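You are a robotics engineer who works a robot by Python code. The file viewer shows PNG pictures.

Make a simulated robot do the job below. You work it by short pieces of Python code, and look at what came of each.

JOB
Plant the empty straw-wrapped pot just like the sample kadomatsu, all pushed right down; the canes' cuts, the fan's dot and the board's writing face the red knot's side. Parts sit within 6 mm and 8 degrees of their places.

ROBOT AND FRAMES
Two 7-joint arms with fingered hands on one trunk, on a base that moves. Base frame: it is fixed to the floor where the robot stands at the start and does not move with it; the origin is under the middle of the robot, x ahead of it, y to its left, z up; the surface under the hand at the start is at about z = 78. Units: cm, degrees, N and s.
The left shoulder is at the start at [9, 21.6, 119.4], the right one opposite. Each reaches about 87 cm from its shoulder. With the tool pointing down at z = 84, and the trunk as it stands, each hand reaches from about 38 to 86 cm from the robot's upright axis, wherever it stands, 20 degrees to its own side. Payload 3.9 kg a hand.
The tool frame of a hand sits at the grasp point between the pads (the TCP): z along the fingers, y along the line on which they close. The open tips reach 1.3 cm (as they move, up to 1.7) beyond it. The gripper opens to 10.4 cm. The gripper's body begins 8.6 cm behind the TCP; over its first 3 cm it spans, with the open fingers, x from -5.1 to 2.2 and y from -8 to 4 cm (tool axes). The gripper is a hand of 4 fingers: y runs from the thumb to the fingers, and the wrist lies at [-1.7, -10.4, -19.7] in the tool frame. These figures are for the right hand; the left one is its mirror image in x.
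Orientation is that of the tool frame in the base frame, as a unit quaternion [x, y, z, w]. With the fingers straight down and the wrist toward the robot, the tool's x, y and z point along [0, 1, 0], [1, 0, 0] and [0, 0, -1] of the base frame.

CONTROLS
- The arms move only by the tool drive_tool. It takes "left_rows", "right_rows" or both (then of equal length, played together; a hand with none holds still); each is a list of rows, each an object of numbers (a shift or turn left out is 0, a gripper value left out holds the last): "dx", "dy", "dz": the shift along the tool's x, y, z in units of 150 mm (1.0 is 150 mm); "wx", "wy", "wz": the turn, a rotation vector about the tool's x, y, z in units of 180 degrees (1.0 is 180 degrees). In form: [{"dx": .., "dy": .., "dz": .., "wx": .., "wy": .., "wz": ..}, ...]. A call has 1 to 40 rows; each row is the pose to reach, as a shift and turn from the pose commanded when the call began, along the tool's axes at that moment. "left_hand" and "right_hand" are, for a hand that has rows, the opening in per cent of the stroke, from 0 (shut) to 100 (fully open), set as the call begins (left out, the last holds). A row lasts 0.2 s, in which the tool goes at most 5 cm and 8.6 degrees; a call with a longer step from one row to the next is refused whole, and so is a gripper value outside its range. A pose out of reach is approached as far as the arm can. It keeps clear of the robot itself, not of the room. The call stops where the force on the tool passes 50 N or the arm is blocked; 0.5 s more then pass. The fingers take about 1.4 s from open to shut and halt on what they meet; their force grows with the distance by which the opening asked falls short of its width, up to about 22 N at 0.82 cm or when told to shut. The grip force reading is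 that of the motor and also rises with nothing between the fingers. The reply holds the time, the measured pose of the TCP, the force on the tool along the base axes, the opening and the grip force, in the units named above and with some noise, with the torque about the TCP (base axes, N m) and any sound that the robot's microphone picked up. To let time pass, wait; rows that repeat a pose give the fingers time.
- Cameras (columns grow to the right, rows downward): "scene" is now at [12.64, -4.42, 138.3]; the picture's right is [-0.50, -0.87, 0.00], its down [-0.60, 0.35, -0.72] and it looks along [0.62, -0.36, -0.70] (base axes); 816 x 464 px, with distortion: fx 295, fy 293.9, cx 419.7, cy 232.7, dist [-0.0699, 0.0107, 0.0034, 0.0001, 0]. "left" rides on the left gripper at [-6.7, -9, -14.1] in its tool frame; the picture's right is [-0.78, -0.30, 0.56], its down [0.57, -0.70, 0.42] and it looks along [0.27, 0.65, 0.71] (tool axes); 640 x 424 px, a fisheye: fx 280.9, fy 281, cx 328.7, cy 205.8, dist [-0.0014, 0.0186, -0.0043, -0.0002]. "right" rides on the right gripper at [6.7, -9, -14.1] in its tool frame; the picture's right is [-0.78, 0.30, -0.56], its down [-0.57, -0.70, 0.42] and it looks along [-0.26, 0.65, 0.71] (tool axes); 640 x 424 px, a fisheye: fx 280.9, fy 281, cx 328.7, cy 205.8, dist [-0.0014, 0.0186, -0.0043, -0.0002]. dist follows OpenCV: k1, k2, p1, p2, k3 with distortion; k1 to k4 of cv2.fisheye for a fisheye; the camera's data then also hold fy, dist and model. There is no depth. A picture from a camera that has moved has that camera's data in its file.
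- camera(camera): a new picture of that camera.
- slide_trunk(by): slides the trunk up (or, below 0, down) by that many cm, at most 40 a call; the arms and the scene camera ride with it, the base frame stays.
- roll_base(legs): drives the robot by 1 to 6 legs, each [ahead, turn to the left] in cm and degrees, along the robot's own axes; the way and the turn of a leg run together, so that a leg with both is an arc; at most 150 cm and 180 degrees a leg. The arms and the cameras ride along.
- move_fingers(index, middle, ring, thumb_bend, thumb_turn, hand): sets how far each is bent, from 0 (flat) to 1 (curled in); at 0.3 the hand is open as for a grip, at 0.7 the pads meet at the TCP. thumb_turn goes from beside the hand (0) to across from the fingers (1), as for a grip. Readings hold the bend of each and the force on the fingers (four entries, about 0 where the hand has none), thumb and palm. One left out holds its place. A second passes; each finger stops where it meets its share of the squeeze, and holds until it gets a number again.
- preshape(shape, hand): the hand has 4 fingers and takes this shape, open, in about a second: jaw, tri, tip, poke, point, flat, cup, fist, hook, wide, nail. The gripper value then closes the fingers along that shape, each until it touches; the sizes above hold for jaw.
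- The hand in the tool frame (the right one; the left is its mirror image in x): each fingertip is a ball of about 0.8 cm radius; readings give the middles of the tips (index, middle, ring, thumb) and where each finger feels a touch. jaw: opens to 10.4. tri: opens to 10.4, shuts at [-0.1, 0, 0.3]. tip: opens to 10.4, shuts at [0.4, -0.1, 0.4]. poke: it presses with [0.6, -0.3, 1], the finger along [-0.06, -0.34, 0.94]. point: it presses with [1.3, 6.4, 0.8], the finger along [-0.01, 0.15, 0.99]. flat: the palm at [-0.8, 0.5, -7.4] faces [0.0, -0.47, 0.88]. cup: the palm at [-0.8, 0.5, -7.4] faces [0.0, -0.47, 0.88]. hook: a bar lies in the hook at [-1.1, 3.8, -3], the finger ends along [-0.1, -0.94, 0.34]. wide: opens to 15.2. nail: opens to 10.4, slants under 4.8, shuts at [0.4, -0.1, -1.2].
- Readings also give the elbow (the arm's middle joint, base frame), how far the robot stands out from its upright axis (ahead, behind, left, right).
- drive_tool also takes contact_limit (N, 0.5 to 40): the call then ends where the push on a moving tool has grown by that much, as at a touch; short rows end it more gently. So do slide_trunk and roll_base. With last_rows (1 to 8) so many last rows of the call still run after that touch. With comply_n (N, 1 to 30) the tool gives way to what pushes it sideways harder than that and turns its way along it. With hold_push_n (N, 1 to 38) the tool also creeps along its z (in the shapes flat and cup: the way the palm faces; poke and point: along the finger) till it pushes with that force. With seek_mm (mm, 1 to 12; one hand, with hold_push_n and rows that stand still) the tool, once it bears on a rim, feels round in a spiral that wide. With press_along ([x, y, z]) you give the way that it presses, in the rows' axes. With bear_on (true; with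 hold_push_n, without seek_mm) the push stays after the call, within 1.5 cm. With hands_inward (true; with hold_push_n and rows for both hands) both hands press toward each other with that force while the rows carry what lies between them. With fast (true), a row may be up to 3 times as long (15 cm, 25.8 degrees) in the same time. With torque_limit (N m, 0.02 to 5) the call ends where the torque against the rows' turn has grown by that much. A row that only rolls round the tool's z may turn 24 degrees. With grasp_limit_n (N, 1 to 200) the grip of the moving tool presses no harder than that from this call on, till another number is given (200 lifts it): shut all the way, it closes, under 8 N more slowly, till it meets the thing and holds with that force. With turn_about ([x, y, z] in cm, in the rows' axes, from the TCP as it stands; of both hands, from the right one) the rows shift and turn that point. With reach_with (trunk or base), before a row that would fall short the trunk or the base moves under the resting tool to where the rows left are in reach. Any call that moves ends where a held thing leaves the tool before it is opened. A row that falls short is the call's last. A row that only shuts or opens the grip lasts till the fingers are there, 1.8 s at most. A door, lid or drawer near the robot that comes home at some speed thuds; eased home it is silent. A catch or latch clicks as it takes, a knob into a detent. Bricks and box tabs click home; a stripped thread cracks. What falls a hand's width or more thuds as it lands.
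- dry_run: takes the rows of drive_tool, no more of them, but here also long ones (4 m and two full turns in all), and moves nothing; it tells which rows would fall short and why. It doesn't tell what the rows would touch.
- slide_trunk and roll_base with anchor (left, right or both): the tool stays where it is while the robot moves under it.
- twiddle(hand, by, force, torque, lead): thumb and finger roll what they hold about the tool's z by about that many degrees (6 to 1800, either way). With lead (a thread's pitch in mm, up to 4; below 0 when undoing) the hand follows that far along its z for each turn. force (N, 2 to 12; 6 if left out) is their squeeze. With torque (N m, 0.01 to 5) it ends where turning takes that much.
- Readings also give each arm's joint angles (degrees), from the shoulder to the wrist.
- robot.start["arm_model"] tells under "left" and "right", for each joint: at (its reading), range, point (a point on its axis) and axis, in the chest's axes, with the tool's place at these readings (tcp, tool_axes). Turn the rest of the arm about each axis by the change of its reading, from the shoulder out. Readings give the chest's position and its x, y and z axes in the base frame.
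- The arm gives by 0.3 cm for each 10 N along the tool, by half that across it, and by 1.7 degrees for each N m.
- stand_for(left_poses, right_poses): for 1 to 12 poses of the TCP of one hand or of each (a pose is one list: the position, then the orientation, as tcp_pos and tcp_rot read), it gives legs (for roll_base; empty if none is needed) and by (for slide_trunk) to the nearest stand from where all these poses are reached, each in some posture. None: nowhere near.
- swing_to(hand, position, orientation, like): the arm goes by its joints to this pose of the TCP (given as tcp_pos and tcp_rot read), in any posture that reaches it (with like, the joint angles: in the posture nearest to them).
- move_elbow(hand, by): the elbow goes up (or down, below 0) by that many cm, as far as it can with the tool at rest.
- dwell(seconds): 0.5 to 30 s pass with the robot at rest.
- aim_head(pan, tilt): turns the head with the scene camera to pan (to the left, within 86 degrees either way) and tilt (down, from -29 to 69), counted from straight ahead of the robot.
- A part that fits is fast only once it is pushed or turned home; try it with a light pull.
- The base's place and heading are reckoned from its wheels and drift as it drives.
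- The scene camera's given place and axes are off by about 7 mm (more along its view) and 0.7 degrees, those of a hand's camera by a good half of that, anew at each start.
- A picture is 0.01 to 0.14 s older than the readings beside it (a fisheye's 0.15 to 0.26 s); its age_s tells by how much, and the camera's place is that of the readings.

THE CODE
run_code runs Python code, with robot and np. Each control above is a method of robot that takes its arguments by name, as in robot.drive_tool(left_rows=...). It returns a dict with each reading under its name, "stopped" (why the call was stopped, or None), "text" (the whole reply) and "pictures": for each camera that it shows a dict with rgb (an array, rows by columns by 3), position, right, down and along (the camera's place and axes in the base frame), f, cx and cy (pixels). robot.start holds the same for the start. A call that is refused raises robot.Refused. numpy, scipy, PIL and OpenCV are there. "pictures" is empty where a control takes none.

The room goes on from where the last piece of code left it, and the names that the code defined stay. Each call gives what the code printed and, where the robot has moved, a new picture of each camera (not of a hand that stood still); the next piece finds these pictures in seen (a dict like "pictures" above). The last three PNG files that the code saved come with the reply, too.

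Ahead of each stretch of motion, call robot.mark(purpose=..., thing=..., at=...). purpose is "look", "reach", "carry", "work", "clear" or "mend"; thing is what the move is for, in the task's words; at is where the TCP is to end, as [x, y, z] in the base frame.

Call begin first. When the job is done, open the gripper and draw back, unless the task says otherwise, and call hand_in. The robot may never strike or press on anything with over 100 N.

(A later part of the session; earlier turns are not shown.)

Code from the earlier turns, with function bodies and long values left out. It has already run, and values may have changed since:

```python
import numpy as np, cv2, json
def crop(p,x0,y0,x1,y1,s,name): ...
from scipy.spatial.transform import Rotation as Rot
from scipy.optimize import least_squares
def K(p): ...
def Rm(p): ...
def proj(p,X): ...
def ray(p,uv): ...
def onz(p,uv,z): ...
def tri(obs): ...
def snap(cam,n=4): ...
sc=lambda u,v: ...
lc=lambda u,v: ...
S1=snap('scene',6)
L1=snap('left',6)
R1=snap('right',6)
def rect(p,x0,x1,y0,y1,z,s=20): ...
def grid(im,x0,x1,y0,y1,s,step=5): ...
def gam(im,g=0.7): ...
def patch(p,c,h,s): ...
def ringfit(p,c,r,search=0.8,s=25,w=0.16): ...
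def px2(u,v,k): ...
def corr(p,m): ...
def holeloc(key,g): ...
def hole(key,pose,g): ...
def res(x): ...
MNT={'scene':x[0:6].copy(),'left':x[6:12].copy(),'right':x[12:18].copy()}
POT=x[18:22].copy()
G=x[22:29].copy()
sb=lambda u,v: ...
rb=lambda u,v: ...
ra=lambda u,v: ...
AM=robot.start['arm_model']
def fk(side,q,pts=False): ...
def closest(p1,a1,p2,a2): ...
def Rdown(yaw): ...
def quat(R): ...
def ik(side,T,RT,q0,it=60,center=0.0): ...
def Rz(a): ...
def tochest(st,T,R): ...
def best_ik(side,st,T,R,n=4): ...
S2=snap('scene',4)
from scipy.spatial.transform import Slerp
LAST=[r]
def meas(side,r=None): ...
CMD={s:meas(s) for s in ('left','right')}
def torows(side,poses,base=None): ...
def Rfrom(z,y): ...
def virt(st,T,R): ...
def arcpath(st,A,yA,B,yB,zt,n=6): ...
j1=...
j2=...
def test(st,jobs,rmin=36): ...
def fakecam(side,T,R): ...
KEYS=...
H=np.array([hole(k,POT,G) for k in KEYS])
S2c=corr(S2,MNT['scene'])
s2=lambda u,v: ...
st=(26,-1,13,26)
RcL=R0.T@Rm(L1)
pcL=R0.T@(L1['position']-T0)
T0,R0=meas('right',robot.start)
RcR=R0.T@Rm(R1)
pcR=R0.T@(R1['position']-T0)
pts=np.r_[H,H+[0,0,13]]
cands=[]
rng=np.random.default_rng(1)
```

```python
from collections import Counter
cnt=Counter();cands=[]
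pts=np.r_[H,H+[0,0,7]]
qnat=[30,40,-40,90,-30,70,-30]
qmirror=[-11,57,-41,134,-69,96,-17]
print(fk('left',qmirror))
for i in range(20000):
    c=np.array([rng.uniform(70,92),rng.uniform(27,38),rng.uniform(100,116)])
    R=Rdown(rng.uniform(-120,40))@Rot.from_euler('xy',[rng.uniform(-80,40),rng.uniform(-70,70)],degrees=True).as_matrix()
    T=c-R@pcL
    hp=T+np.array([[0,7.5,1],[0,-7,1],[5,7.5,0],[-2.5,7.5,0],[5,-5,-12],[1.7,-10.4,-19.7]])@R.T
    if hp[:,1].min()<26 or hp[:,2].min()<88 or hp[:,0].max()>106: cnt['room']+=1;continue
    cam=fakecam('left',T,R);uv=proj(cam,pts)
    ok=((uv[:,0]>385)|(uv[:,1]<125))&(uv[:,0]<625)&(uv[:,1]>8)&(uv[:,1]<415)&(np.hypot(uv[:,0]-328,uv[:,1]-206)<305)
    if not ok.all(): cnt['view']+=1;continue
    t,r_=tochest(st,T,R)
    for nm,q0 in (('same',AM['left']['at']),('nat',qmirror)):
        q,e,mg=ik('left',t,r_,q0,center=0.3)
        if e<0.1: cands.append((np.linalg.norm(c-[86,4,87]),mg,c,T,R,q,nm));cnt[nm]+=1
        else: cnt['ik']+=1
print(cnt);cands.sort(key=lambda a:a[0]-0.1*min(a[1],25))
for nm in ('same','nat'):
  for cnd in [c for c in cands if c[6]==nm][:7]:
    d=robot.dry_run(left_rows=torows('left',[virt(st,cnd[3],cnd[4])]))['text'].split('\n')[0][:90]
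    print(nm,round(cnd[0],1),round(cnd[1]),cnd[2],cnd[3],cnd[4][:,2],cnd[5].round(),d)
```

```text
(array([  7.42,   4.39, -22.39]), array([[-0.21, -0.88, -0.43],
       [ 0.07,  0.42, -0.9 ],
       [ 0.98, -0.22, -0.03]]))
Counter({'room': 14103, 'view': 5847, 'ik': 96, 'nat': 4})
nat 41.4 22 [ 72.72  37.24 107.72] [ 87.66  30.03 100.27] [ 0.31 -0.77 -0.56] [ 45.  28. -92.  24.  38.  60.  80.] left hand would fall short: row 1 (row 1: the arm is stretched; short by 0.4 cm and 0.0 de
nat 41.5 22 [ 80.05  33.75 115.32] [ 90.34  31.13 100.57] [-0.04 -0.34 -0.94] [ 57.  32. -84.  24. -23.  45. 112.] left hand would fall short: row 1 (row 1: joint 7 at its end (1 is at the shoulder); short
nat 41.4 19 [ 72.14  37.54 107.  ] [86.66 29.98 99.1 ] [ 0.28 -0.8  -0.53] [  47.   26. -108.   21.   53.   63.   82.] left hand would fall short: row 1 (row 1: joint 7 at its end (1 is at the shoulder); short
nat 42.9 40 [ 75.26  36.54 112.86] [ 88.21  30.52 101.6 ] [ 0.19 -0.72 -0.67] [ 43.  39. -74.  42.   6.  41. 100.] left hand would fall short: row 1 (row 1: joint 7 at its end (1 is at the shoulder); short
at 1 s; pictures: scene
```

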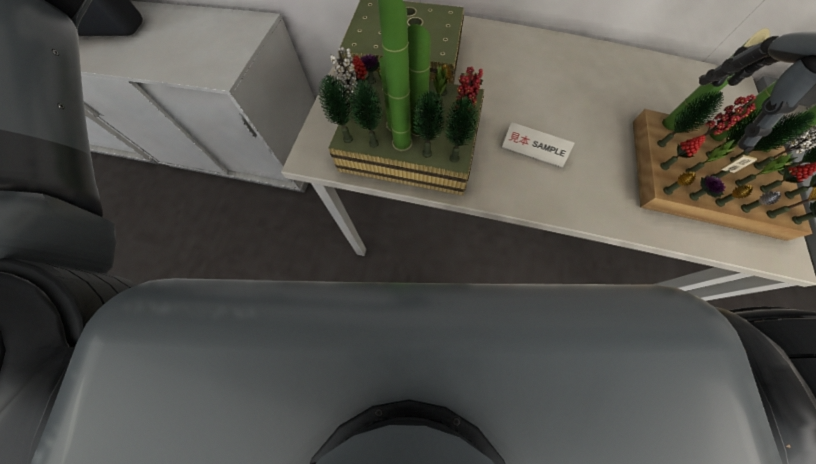

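```python
from scipy.optimize import minimize
def world(st,side,q):
    t,r_,P,A=fk(side,q,True);Rb=Rz(st[2]);o=np.array([st[0],st[1],117.28+st[3]])
    return Rb@t+o,Rb@r_,P@Rb.T+o
def camat(side,T,R):
    p=dict(L1 if side=='left' else R1);p.pop('rgb');pc,Rc_=(pcL,RcL) if side=='left' else (pcR,RcR)
    p['position']=np.array(T)+R@pc;p['right'],p['down'],p['along']=(R@Rc_).T;return p
pts=np.r_[H,H+[0,0,8]]
hpts=np.array([[0,7.5,1],[0,-7,1],[5,7.5,0],[-2.5,7.5,0],[5,-5,-12],[1.7,-10.4,-19.7],[-6.7,-9,-14]])
lo,hi=np.array(AM['left']['range']).T
def costL(q,st,verbose=False):
    T,R,P=world(st,'left',q);cam=camat('left',T,R);uv=proj(cam,pts);hp=T+hpts@R.T
    pen=np.sum(np.maximum(0,np.minimum(390-uv[:,0],uv[:,1]-120))**2)+np.sum(np.maximum(0,uv[:,0]-615)**2)+np.sum(np.maximum(0,12-uv[:,1])**2)+np.sum(np.maximum(0,uv[:,1]-410)**2)+np.sum(np.maximum(0,np.hypot(uv[:,0]-328,uv[:,1]-206)-290)**2)
    pen2=np.sum(np.maximum(0,27-hp[:,1])**2)+np.sum(np.maximum(0,90-hp[:,2])**2)+np.maximum(0,30-P[3][1])**2+np.maximum(0,116-P[3][2])**2+np.maximum(0,35-q[3])**2*.1
    pen3=np.sum(np.maximum(0,lo+12-q)**2+np.maximum(0,q-hi+12)**2)
    c=cam['position']
    if verbose: print(q.round(),'cam',c,'T',T,'z',R[:,2],'elbow',P[3],'pen',round(pen,1),round(pen2,2),uv.min(0),uv.max(0))
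    return np.linalg.norm(c-[86,4,87])+0.15*c[2]+0.01*pen+2*pen2+0.1*pen3
out=[]
for q0 in [AM['left']['at'],[45,28,-92,30,38,60,80],[43,39,-74,42,6,41,100],[60,30,-60,50,-120,50,-120],[50,20,-30,50,-90,-50,90],[50,20,-30,50,60,-50,-60],[50,20,-30,50,140,-50,-100]]:
    s_=minimize(costL,np.array(q0,float),args=(st,),method='Powell',options=dict(maxfev=6000));out.append(s_)
    s_=minimize(costL,s_.x,args=(st,),method='BFGS',options=dict(maxiter=150));out[-1]=s_
    print(round(s_.fun,1),end=' ');costL(s_.x,st,True)
```

```text
55.8 [  41.   42.  -52.   50.  -90.   59. -161.] cam [ 79.47  30.15 114.33] T [77.82 28.76 96.28] z [-0.38 -0.59 -0.71] elbow [ 44.39  41.56 128.04] pen 8.3 0.08 [440.23  43.3 ] [616.47 233.95]
52.5 [  48.   26. -125.   35.   87.   71.   50.] cam [66.51 33.46 99.5 ] T [83.31 28.08 95.1 ] z [ 0.49 -0.73 -0.47] elbow [ 47.23  34.79 124.65] pen 5.8 0.04 [405.02 215.92] [615.88 342.32]
52.5 [  48.   26. -125.   35.   87.   71.   50.] cam [66.51 33.46 99.5 ] T [83.31 28.08 95.1 ] z [ 0.49 -0.73 -0.47] elbow [ 47.23  34.79 124.65] pen 5.8 0.04 [405.02 215.92] [615.88 342.32]
55.8 [  41.   42.  -52.   50.  -90.   59. -161.] cam [ 79.47  30.15 114.33] T [77.82 28.76 96.28] z [-0.38 -0.59 -0.71] elbow [ 44.39  41.56 128.04] pen 8.3 0.08 [440.23  43.29] [616.47 233.94]
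54.8 [  45.   38. -124.   35.  -92.  -97.  160.] cam [60.76 36.25 89.99] T [75.91 33.39 99.62] z [ 0.98 -0.15 -0.11] elbow [ 44.44  39.92 126.28] pen 7.9 0.08 [471.06  10.09] [553.86 213.68]
54.8 [ 23.  22. -14.  63.  69. -54. -31.] cam [ 70.78  33.67 106.44] T [80.64 31.02 91.4 ] z [-0.05 -0.41 -0.91] elbow [ 40.04  34.61 119.66] pen 13.2 0.05 [372.58  36.33] [590.52 195.35]
52.6 [  27.    7.   47.   35.   94.  -86. -150.] cam [64.35 36.1  90.07] T [81.14 32.71 96.14] z [ 0.91 -0.28 -0.31] elbow [ 42.29  30.   118.94] pen 10.6 0.07 [439.49  11.56] [564.44 222.05]
at 1 s; pictures: none, as the robot has not moved
```

```python
QL=out[0].x.copy()
robot.mark(purpose='reach',thing='the stand between the rack and the empty pot',at=[41.4,-44.3,132.9])
r=robot.slide_trunk(by=26);LAST[0]=r
r=robot.aim_head(pan=-45,tilt=55);LAST[0]=r
print(r['stopped'],r['left_tcp_pos'],r['right_tcp_pos'],r['chest position'])
S3=snap('scene',6);L3=snap('left',5);R3=snap('right',5)
u=proj(S3,[[48,-70,90]])[0].astype(int);crop(gam(S3['rgb'],.8),u[0]-100,u[1]-90,u[0]+100,u[1]+80,5,'a.png')
crop(gam(L3['rgb'],.7),290,170,520,424,4.5,'b.png')
```

```text
None [62.22, -0.25, 140.33] [41.43, -44.26, 132.79] [0.06, -0.04, 143.18]
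at 7 s; pictures: scene, right, left, a.png, b.png
```

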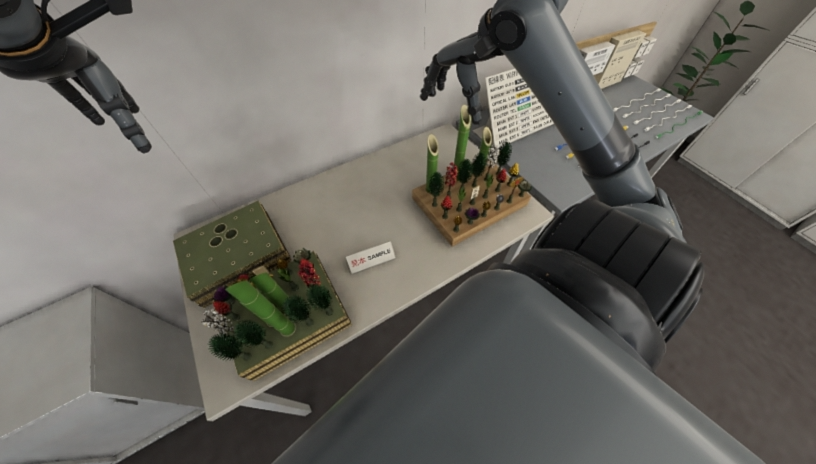

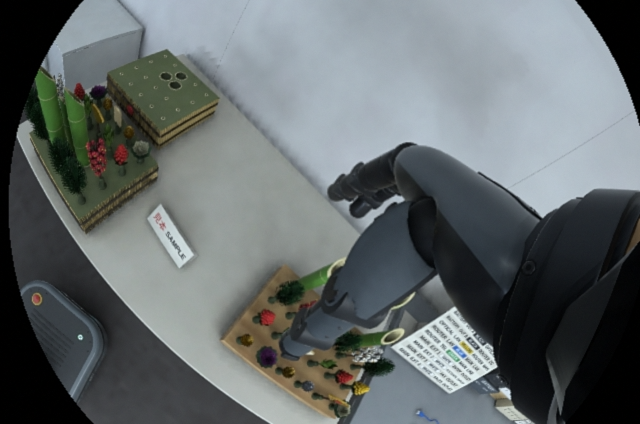

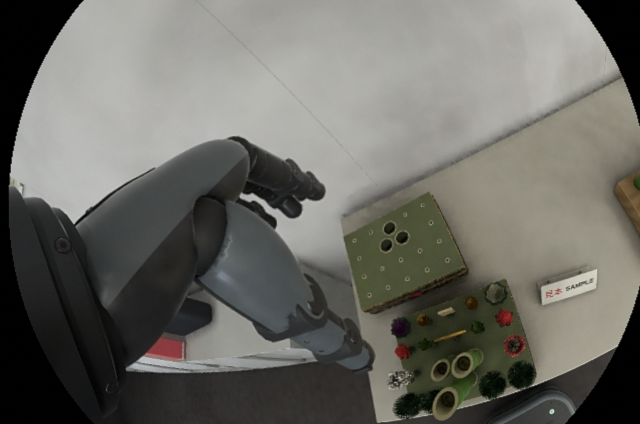

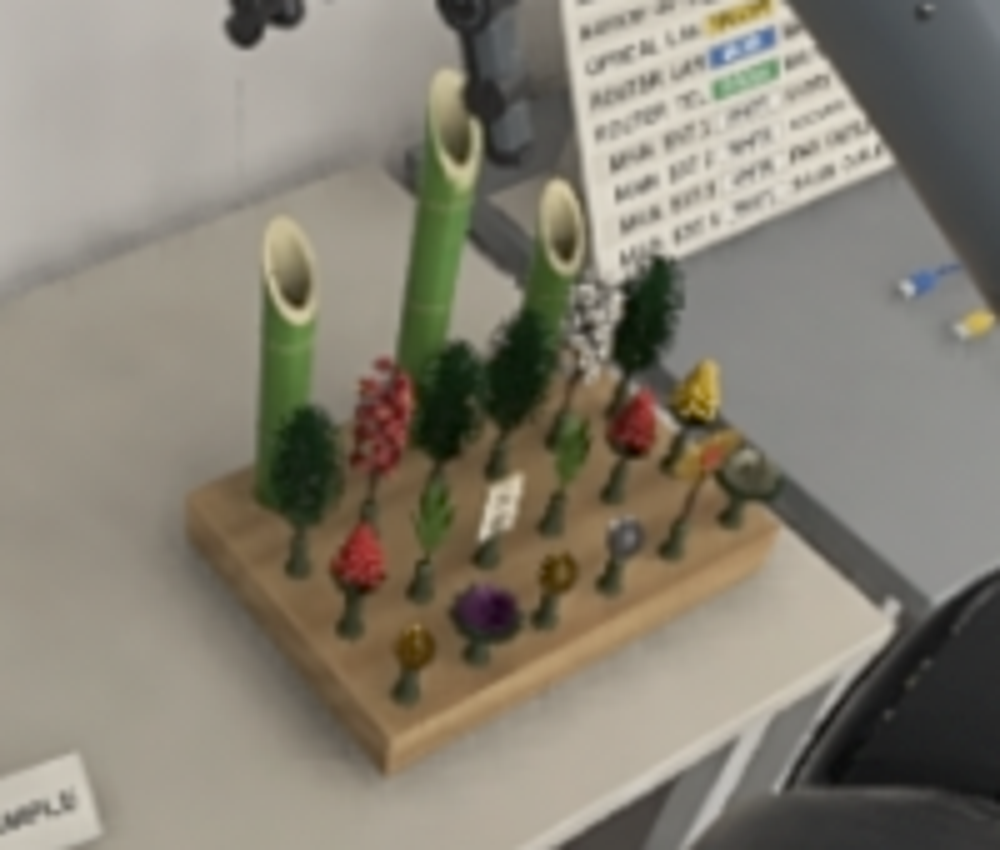

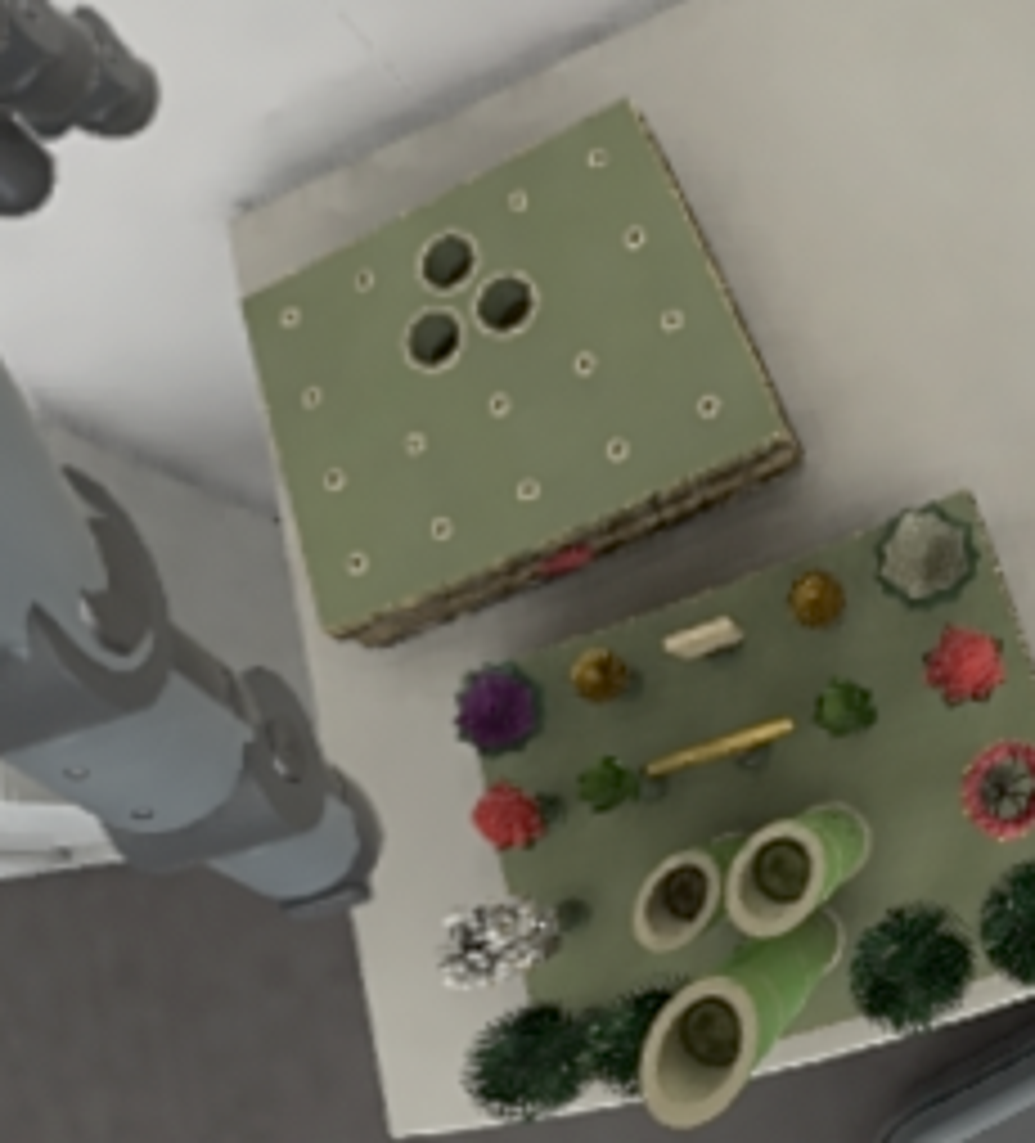

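```python
VIEWS={}
def addview(name,p,cam,stand): VIEWS[name]=dict(p=p,cam=cam,stand=stand)
for n,p,c in (('S1',S1,'scene'),('L1',L1,'left'),('R1',R1,'right'),('S2',S2,'scene'),('S3',S3,'scene'),('L3',L3,'left'),('R3',R3,'right')): addview(n,p,c,0)
SOFF={0:np.zeros(3)}
def shifted(p,o):
    q=dict(p);R=Rz(o[2]);piv=np.array([60,-20,0.])
    q['position']=R@(p['position']-piv)+piv+[o[0],o[1],0]
    for k in ('right','down','along'): q[k]=R@p[k]
    return q
def V(name):
    v=VIEWS[name];q=corr(v['p'],MNT[v['cam']])
    return shifted(q,SOFF[v['stand']]) if v['stand'] in SOFF else q
HOBS={}
def findholes(name,thr=0.7,search=0.7,keys=None,show=True):
    p=V(name);o={}
    for k in keys or KEYS:
        c=hole(k,POT,G);uv=proj(p,c)[0]
        if not(8<uv[0]<p['rgb'].shape[1]-8 and 8<uv[1]<p['rgb'].shape[0]-8): continue
        X,uv,q=ringfit(p,c,1.9 if isinstance(k,str) else 0.47,search)
        if q>(thr-0.12 if isinstance(k,str) else thr) and np.abs(X-c).max()<search*0.95: o[k]=(uv,X-c,q)
    HOBS[name]={k:v[0] for k,v in o.items()}
    if show and o:
        d=np.array([v[1][:2] for v in o.values()]);print(name,len(o),'offset',d.mean(0),'sd',d.std(0),'q',np.mean([v[2] for v in o.values()]).round(2))
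    return o
for n in VIEWS: findholes(n,search=1.0)
PTOBS={}  # key -> list of (view, uv, sigma)
def BA(fixstand=0,verbose=True):
    global POT,G,PTS
    keys=list(PTOBS);st_=[s for s in SOFF if s!=fixstand];names=list(VIEWS)
    X0=[tri([(V(v),uv) for v,uv,s in PTOBS[k]])[0] for k in keys]
    x0=np.r_[MNT['scene'],MNT['left'],MNT['right'],POT,G,np.ravel([SOFF[s] for s in st_]),np.ravel(X0),np.zeros(6*len(names))]
    n0=29+3*len(st_);n1=n0+3*len(keys)
    def f(x):
        M={'scene':x[0:6],'left':x[6:12],'right':x[12:18]};so={s:x[29+3*i:32+3*i] for i,s in enumerate(st_)}
        cams={}
        for i,n in enumerate(names):
            v=VIEWS[n];q=corr(v['p'],M[v['cam']]+x[n1+6*i:n1+6*i+6]);cams[n]=shifted(q,so[v['stand']]) if v['stand'] in so else q
        r=[]
        for n,o in HOBS.items():
            if o: r.append(((proj(cams[n],[hole(k,x[18:22],x[22:29]) for k in o])-np.array(list(o.values())))/0.2).ravel())
        for i,k in enumerate(keys):
            for v,uv,s in PTOBS[k]: r.append((proj(cams[v],x[n0+3*i:n0+3*i+3])[0]-uv)/s)
        r+=[x[0:6]/np.array([.4,.4,.6,.4,.4,.4]),x[6:18]/0.25,x[n1:]/0.04,x[29:n0]/2]
        return np.concatenate(r)
    s=least_squares(f,x0,loss='soft_l1');x=s.x
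    MNT.update(scene=x[0:6],left=x[6:12],right=x[12:18]);POT=x[18:22];G=x[22:29]
    for i,k in enumerate(st_): SOFF[k]=x[29+3*i:32+3*i]
    SOFF[fixstand]=np.zeros(3)
    PTS={k:x[n0+3*i:n0+3*i+3] for i,k in enumerate(keys)}
    if verbose:
        sd=np.sqrt(np.diag(np.linalg.inv(s.jac.T@s.jac)))
        print('mounts',x[:18].reshape(3,6),'sd',sd[:18].reshape(3,6));print('pot',POT,sd[18:22],'G',G,'stands',SOFF,'rms',np.sqrt(np.mean(s.fun**2)).round(2))
    return s
s=BA()
u=proj(S3,[[48,-70,90]])[0].astype(int);s3=lambda a,b:(u[0]-100+a/5-.5,u[1]-90+b/5-.5)
for n,a,b in [('caneL tip',(281,256),(278,217)),('tall tip',(507,108),(443,70)),('short',(603,417),(565,277))]:
    print(n,*tri([(V('S1'),sb(*a)),(V('S3'),s3(*b))]))
l3=lambda a,b:(290+a/4.5-.5,170+b/4.5-.5)
print('sample mid tip',tri([(V('L1'),lc(462,1057)),(V('L3'),l3(766,936)),(V('S1'),sc(400,240))]))
print('sample short tip',tri([(V('L1'),lc(362,1026)),(V('L3'),l3(664,949))]))
print('sample tall tip',tri([(V('S1'),sc(235,186)),(V('L3'),l3(676,1124))]))
crop(gam(R3['rgb'],.7),20,40,230,240,5,'a.png')
crop(gam(R3['rgb'],.7),210,240,420,424,5,'b.png')
```

```text
S1 13 offset [0. 0.] sd [0.03 0.03] q 0.78
L1 17 offset [0. 0.] sd [0.01 0.01] q 0.87
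R1 10 offset [-0.01 -0.01] sd [0.03 0.02] q 0.8
S2 9 offset [-0.65  0.24] sd [0.07 0.08] q 0.88
S3 17 offset [ 0.14 -0.17] sd [0.05 0.04] q 0.85
L3 19 offset [0.14 0.04] sd [0.04 0.03] q 0.84
R3 15 offset [0.58 0.4 ] sd [0.09 0.07] q 0.8
mounts [[ 0.12  0.32 -1.19 -0.15  0.21 -0.78]
 [ 0.18 -0.02  0.75  0.18  0.51 -0.06]
 [ 0.14  0.02 -0.93  0.45 -0.37 -0.33]] sd [[0.19 0.21 0.24 0.12 0.12 0.14]
 [0.23 0.18 0.27 0.16 0.14 0.13]
 [0.2  0.19 0.34 0.16 0.16 0.15]]
pot [78.63  5.65 86.59 -8.48] [0.26 0.26 0.33 0.17] G [ 5.6   5.58 11.36 17.37 15.77 11.36  2.46] stands {0: array([0., 0., 0.])} rms 0.56
caneL tip [ 63.21 -62.82 105.27] [0.13, 0.13]
tall tip [ 59.99 -73.6  112.62] [0.02, 0.02]
short [ 53.53 -82.97  95.18] [0.01, 0.01]
sample mid tip (array([ 51.66,   0.77, 109.87]), [0.1, 0.12, 0.21])
sample short tip (array([ 52.7 ,   5.61, 103.89]), [0.04, 0.04])
sample tall tip (array([ 48.04,   4.03, 116.37]), [0.2, 0.2])
at 7 s; pictures: a.png, b.png
```

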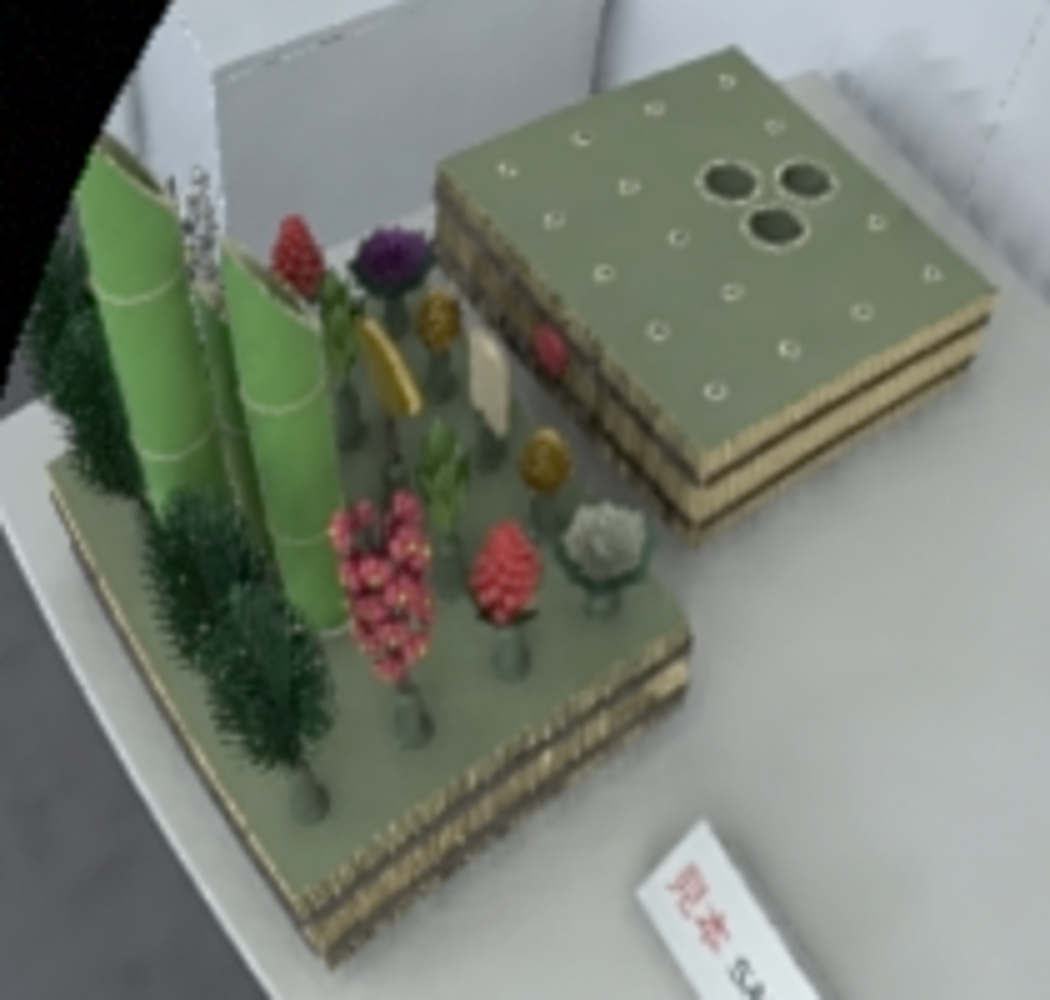

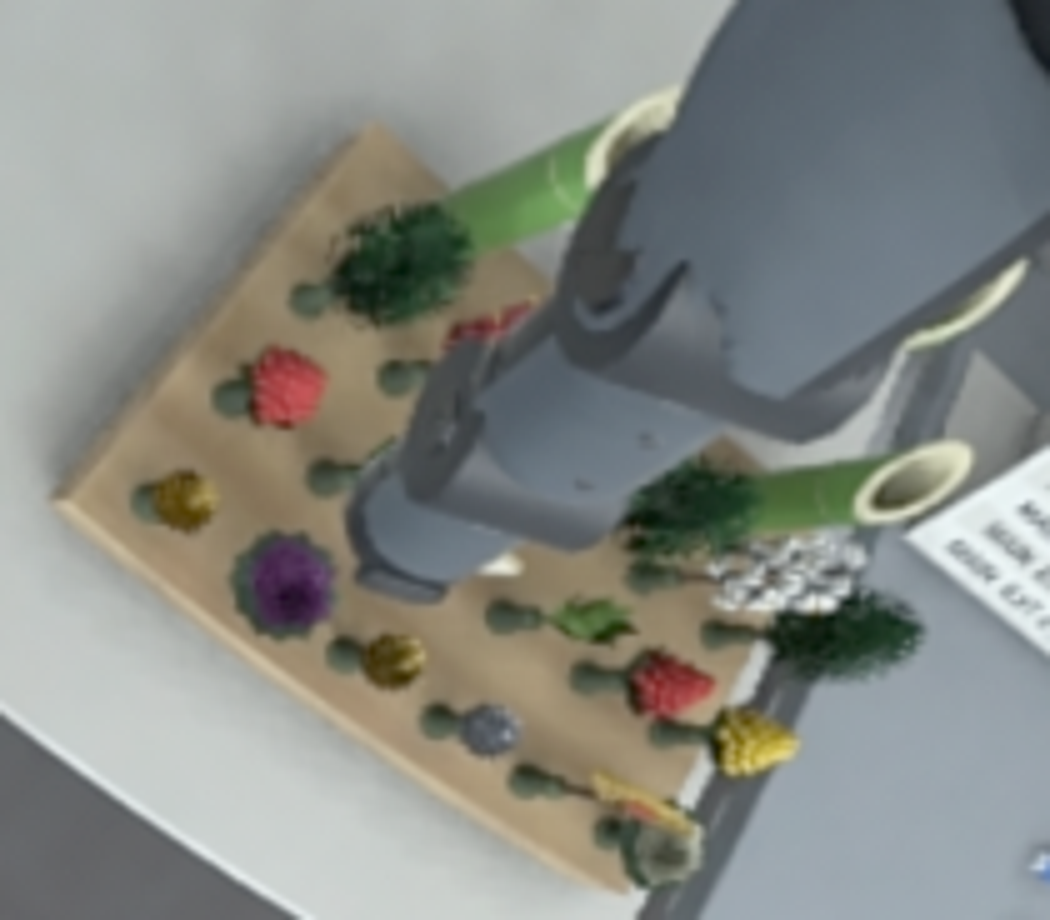

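```python
r3=lambda a,b:(210+a/5-.5,240+b/5-.5)
base_clicks={
'gold1':[('S1',sb(346,860)),('S3',s3(405,691)),('R3',r3(151,501))],
'purple':[('S1',sb(441,836)),('R1',rb(275,560)),('S3',s3(477,654))],
'gold2':[('S1',sb(535,813)),('R1',rb(382,637)),('S3',s3(543,617)),('R3',r3(346,655))],
'silver':[('S1',sb(622,790)),('R1',rb(478,702)),('S3',s3(609,582)),('R3',r3(439,720))],
'fan':[('S1',sb(707,768)),('R1',rb(562,757)),('S3',s3(671,548)),('R3',r3(526,779))],
'white':[('S1',sb(786,746)),('R1',rb(640,800)),('S3',s3(731,517)),('R3',r3(611,831))],
'berry1':[('S1',sb(281,776)),('S3',s3(349,627)),('R3',r3(232,398))],
'sasa1':[('S1',sb(373,752)),('S3',s3(420,592)),('R3',r3(325,477))],
'board':[('S1',sb(460,730)),('R1',rb(448,509)),('S3',s3(486,558))],
'sasa2':[('S1',sb(547,710)),('R1',rb(535,577)),('S3',s3(551,525)),('R3',r3(502,616))],
'berry2':[('S1',sb(628,692)),('R1',rb(614,636)),('S3',s3(612,494)),('R3',r3(587,678))],
'yellow':[('S1',sb(707,677)),('R1',rb(683,686)),('S3',s3(672,463)),('R3',r3(665,733))],
'pine1':[('S1',sb(221,702)),('S3',s3(298,568)),('R3',r3(308,299))],
'pine3':[('R1',rb(584,460)),('S3',s3(497,468))],
'plumW':[('R1',rb(656,522)),('R3',r3(642,577)),('S3',s3(558,439))],
}
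for k,o in base_clicks.items(): PTOBS[k]=[(v,np.array(uv),0.5) for v,uv in o]
PTOBS['rackFL']=[(v,np.array(uv),0.5) for v,uv in [('S1',sb(318,905)),('R1',rb(62,475)),('S3',s3(388,742)),('R3',r3(68,503))]]
s=BA()
for k,v in PTS.items(): print(k,v)
robot.mark(purpose='reach',thing='the stand between the rack and the empty pot',at=[76,-35,133])
r=robot.roll_base(legs=[[13,-10],[13.1,23]]);LAST[0]=r
print(r['text'])
```

```text
mounts [[ 0.14  0.31 -1.13 -0.19  0.19 -0.81]
 [ 0.23 -0.    0.82  0.13  0.5  -0.07]
 [ 0.18 -0.01 -0.79  0.47 -0.45 -0.41]] sd [[0.18 0.2  0.23 0.11 0.12 0.13]
 [0.23 0.17 0.26 0.15 0.14 0.13]
 [0.19 0.18 0.27 0.13 0.14 0.13]]
pot [78.6   5.67 86.5  -8.44] [0.22 0.25 0.32 0.16] G [ 5.6   5.58 11.35 17.35 15.75 11.35  2.46] stands {0: array([0., 0., 0.])} rms 0.53
gold1 [ 41.59 -54.09  83.14]
purple [ 40.31 -59.83  83.17]
gold2 [ 39.13 -65.91  82.96]
silver [ 37.92 -71.85  82.95]
fan [ 36.63 -77.6   83.09]
white [ 35.5  -83.62  83.09]
berry1 [ 47.96 -55.47  83.07]
sasa1 [ 46.68 -61.26  83.25]
board [ 45.33 -66.74  83.6 ]
sasa2 [ 44.18 -72.81  83.39]
berry2 [ 43.   -78.87  83.24]
yellow [ 41.77 -84.9   83.1 ]
pine1 [ 54.4  -56.88  82.82]
pine3 [ 52.56 -77.92  79.38]
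plumW [ 49.38 -80.16  83.31]
rackFL [ 39.71 -50.61  83.07]
time: 9.8
left_tcp_pos: [86.2, 13.04, 140.23]
left_tcp_rot: [0.622, 0.783, 0.0, 0.0]
left_wrist_force: [-0.1, -0.6, 0.1]
left_wrist_torque: [0.04, 0.03, -0.01]
left_finger_gap: 10.38
left_finger_force: 0.0
left_shape: jaw
left_bend: [0.3, 0.3, 0.3, 0.3, 0.98]
left_finger forces: [0.0, 0.0, 0.1, 0.1, 0.0, 0.1]
left_fingertips: [[-1.22, 5.88, 0.31], [1.11, 5.98, 0.43], [3.45, 5.96, 0.01], [-0.01, -5.98, 0.15]]
left_joint angles: [95.9, 44.6, -62.2, 79.2, -110.2, 85.4, -126.0]
left_elbow: [53.22, 37.43, 152.59]
right_tcp_pos: [75.88, -34.61, 132.81]
right_tcp_rot: [0.623, 0.783, -0.001, -0.001]
right_wrist_force: [0.3, 0.1, 0.1]
right_wrist_torque: [-0.02, 0.02, -0.01]
right_finger_gap: 10.35
right_finger_force: 0.1
right_shape: jaw
right_bend: [0.3, 0.3, 0.3, 0.3, 0.98]
right_finger forces: [0.0, 0.0, 0.0, 0.0, 0.0, 0.1]
right_fingertips: [[1.23, 5.82, 0.25], [-1.08, 6.0, 0.4], [-3.45, 6.06, 0.01], [0.02, -6.07, 0.14]]
right_joint angles: [-11.5, 56.9, 41.6, 134.8, 69.2, -96.6, 17.4]
right_elbow: [40.49, -46.37, 129.25]
trunk travel left (down, up): [-88.5, 5.5]
robot x, y, heading: [24.95, -0.7, 13.0]
stands out: [70.1, 23.5, 38.1, 54.9]
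chest position: [25.57, -0.67, 143.31]
chest axes: [[0.9745, 0.2245, -0.0018], [-0.2245, 0.9745, -0.0001], [0.0018, 0.0005, 1.0]]
head pan, tilt: [-44.9, 55.1]
at 10 s; pictures: scene, right, left
```

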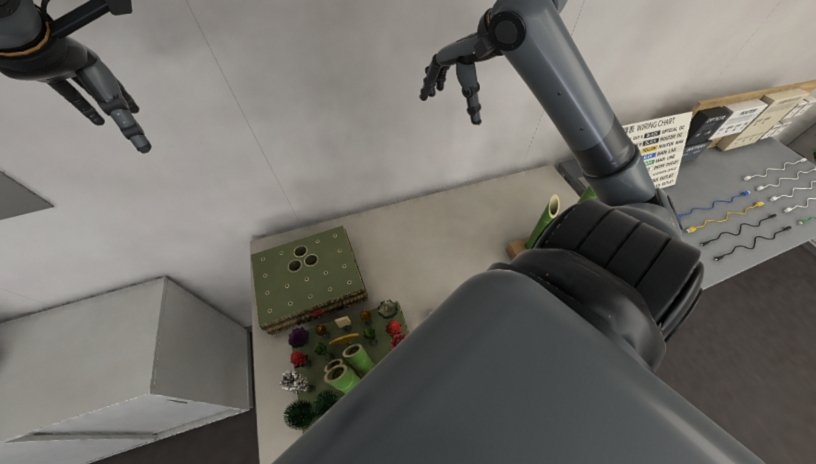

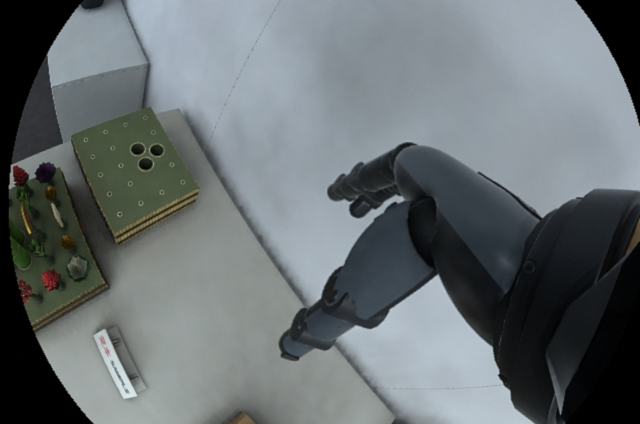

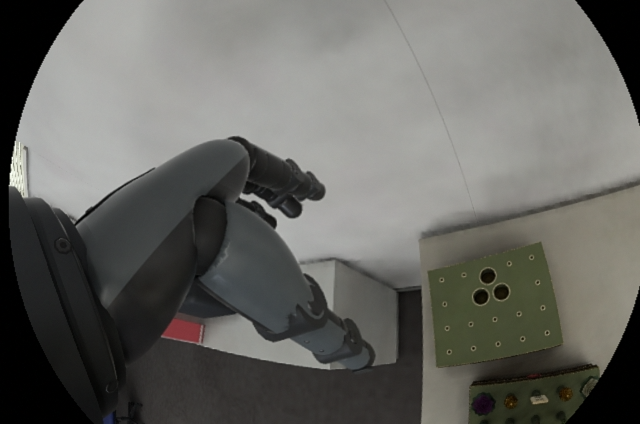

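```python
S4=snap('scene',5);L4=snap('left',5);R4=snap('right',5)
SOFF[1]=np.zeros(3)
for n,p,c in (('S4',S4,'scene'),('L4',L4,'left'),('R4',R4,'right')): addview(n,p,c,1);findholes(n,search=1.5)
s=BA(fixstand=1)
for k in ('gold1','white','pine1','yellow','rackFL'): print(k,PTS[k])
def smooth(wps,vmax=4.4,wmax=7.8,blend=4.0,ease=True):
    """wps: list of (T,R). Polyline with rounded corners, sampled into rows with an eased start and end."""
    Ts=np.array([w[0] for w in wps],float);Rs=Rot.from_matrix(np.array([w[1] for w in wps]))
    seg=np.array([max(np.linalg.norm(Ts[i+1]-Ts[i])/vmax,np.degrees((Rs[i+1]*Rs[i].inv()).magnitude())/wmax,1e-4) for i in range(len(wps)-1)])
    s=np.r_[0,np.cumsum(seg)];sl=Slerp(s,Rs)
    def at(u): return np.array([np.interp(u,s,Ts[:,k]) for k in range(3)]),sl(np.clip(u,0,s[-1]))
    def rounded(u):
        for i in range(1,len(wps)-1):
            b=min(blend/vmax,seg[i-1]/2,seg[i]/2)
            if abs(u-s[i])<b:
                t=(u-s[i]+b)/(2*b);a,ra_=at(s[i]-b);c,rc=at(s[i]+b)
                m1=Slerp([0,1],Rot.concatenate([ra_,Rs[i]]))(t);m2=Slerp([0,1],Rot.concatenate([Rs[i],rc]))(t)
                return (1-t)**2*a+2*t*(1-t)*Ts[i]+t*t*c,Slerp([0,1],Rot.concatenate([m1,m2]))(t)
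        return at(u)
    n=max(2,int(np.ceil(s[-1]))+(2 if ease else 0))
    w=np.ones(n)
    if ease:
        if n>=5: w[0]=.35;w[1]=.7;w[-1]=.3;w[-2]=.65
        elif n>=3: w[0]=.6;w[-1]=.5
    us=np.cumsum(w)/w.sum()*s[-1]
    return [(lambda a:(a[0],a[1].as_matrix()))(rounded(u)) for u in us]
def brief(r,side='right'):
    return f"t={r['time']} stop={r['stopped']} pos={r[side+'_tcp_pos']} F={r[side+'_wrist_force']} M={r[side+'_wrist_torque']} gap={r[side+'_finger_gap']} ff={r[side+'_finger forces']}"
def dry(side,poses):
    return robot.dry_run(**{side+'_rows':torows(side,poses)})['text'].split('\n')[0][:220]
def go(poses,side='right',hand=None,show=True,**kw):
    if hand is not None: kw[side+'_hand']=hand
    r=robot.drive_tool(**{side+'_rows':torows(side,poses)},**kw);LAST[0]=r
    T,R=meas(side,r)
    if r['stopped'] or np.linalg.norm(T-poses[-1][0])>0.8 or 'hold_push_n' in kw or 'comply_n' in kw: CMD[side]=(T,R)
    else: CMD[side]=(np.array(poses[-1][0],float),poses[-1][1])
    if show: print(brief(r,side))
    return r
CMD={s:meas(s) for s in ('left','right')}
st=(25.57,-0.67,13.0,26.03)
s_=minimize(costL,QL,args=(st,),method='BFGS',options=dict(maxiter=100));costL(s_.x,st,True)
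TL,RL,_=world(st,'left',s_.x)
pl=smooth([CMD['left'],(TL+[2,1,20],Slerp([0,1],Rot.from_matrix([CMD['left'][1],RL]))(.6).as_matrix()),(TL,RL)]);print(len(pl),dry('left',pl))
g=PTS['gold1']
for yaw in (-100,-85,-70):
  pr=smooth([CMD['right'],([62,-52,117],Rdown(-35)),([g[0]+3,g[1]-1,102],Rdown(yaw+10)),([g[0],g[1],97],Rdown(yaw)),([g[0],g[1],88],Rdown(yaw))]);print(yaw,len(pr),dry('right',pr))
```

```text
S4 18 offset [-0.05 -0.19] sd [0.04 0.03] q 0.86
L4 19 offset [ 0.04 -0.25] sd [0.03 0.01] q 0.86
R4 19 offset [-0.1  -0.26] sd [0.02 0.04] q 0.85
mounts [[ 0.13  0.29 -1.16 -0.16  0.19 -0.79]
 [ 0.21  0.03  0.79  0.19  0.48 -0.06]
 [ 0.26 -0.02 -0.83  0.49 -0.48 -0.37]] sd [[0.17 0.19 0.22 0.1  0.11 0.13]
 [0.21 0.17 0.25 0.14 0.12 0.12]
 [0.19 0.17 0.26 0.12 0.12 0.12]]
pot [78.59  5.49 86.58 -8.53] [0.15 0.2  0.31 0.16] G [ 5.6   5.59 11.37 17.37 15.77 11.36  2.46] stands {0: array([-0.06, -0.16, -0.07]), 1: array([0., 0., 0.])} rms 0.5
gold1 [ 41.5  -54.23  83.2 ]
white [ 35.36 -83.72  83.16]
pine1 [ 54.3  -57.03  82.89]
yellow [ 41.62 -85.01  83.17]
rackFL [ 39.61 -50.76  83.13]
[  41.   41.  -53.   50.  -90.   59. -161.] cam [ 79.13  30.08 114.32] T [77.53 28.72 96.26] z [-0.38 -0.59 -0.71] elbow [ 44.13  41.75 128.06] pen 8.3 0.08 [438.57  40.19] [616.54 230.53]
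14 every row is in reach
-100 19 every row is in reach
-85 17 every row is in reach
-70 17 every row is in reach
at 10 s; pictures: scene
```

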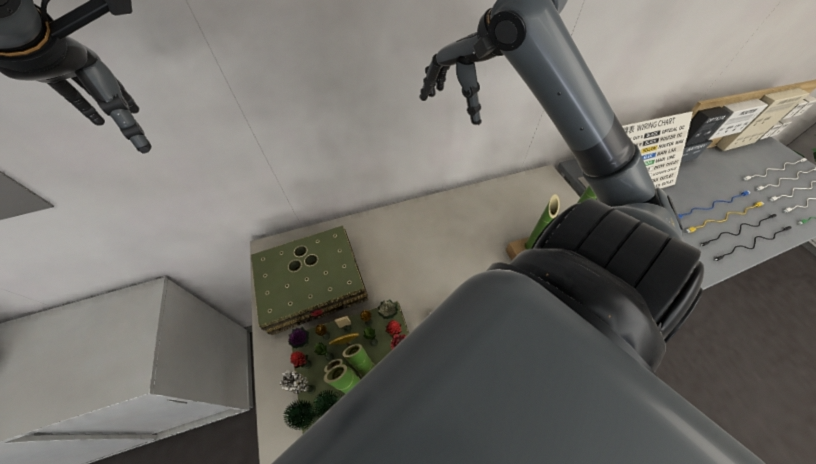

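```python
robot.mark(purpose='reach',thing='gold cone in the rack',at=[41.5,-54.2,89])
r=robot.preshape(shape='tri',hand='right');LAST[0]=r
print(r['right_fingertips'],r['right_bend'],r['right_finger_gap'])
S5=snap('scene',5);R5=snap('right',4)
crop(gam(S5['rgb'],.6),400,0,560,140,7,'a.png')
crop(gam(R5['rgb'],.6),250,110,600,400,3,'b.png')
```

```text
[[1.23, 5.82, 0.25], [-1.08, 6.0, 0.4], [-2.99, -0.69, -4.97], [0.02, -6.07, 0.14]] [0.3, 0.3, 0.93, 0.3, 0.98] 10.36
at 11 s; pictures: scene, left, a.png, b.png
```

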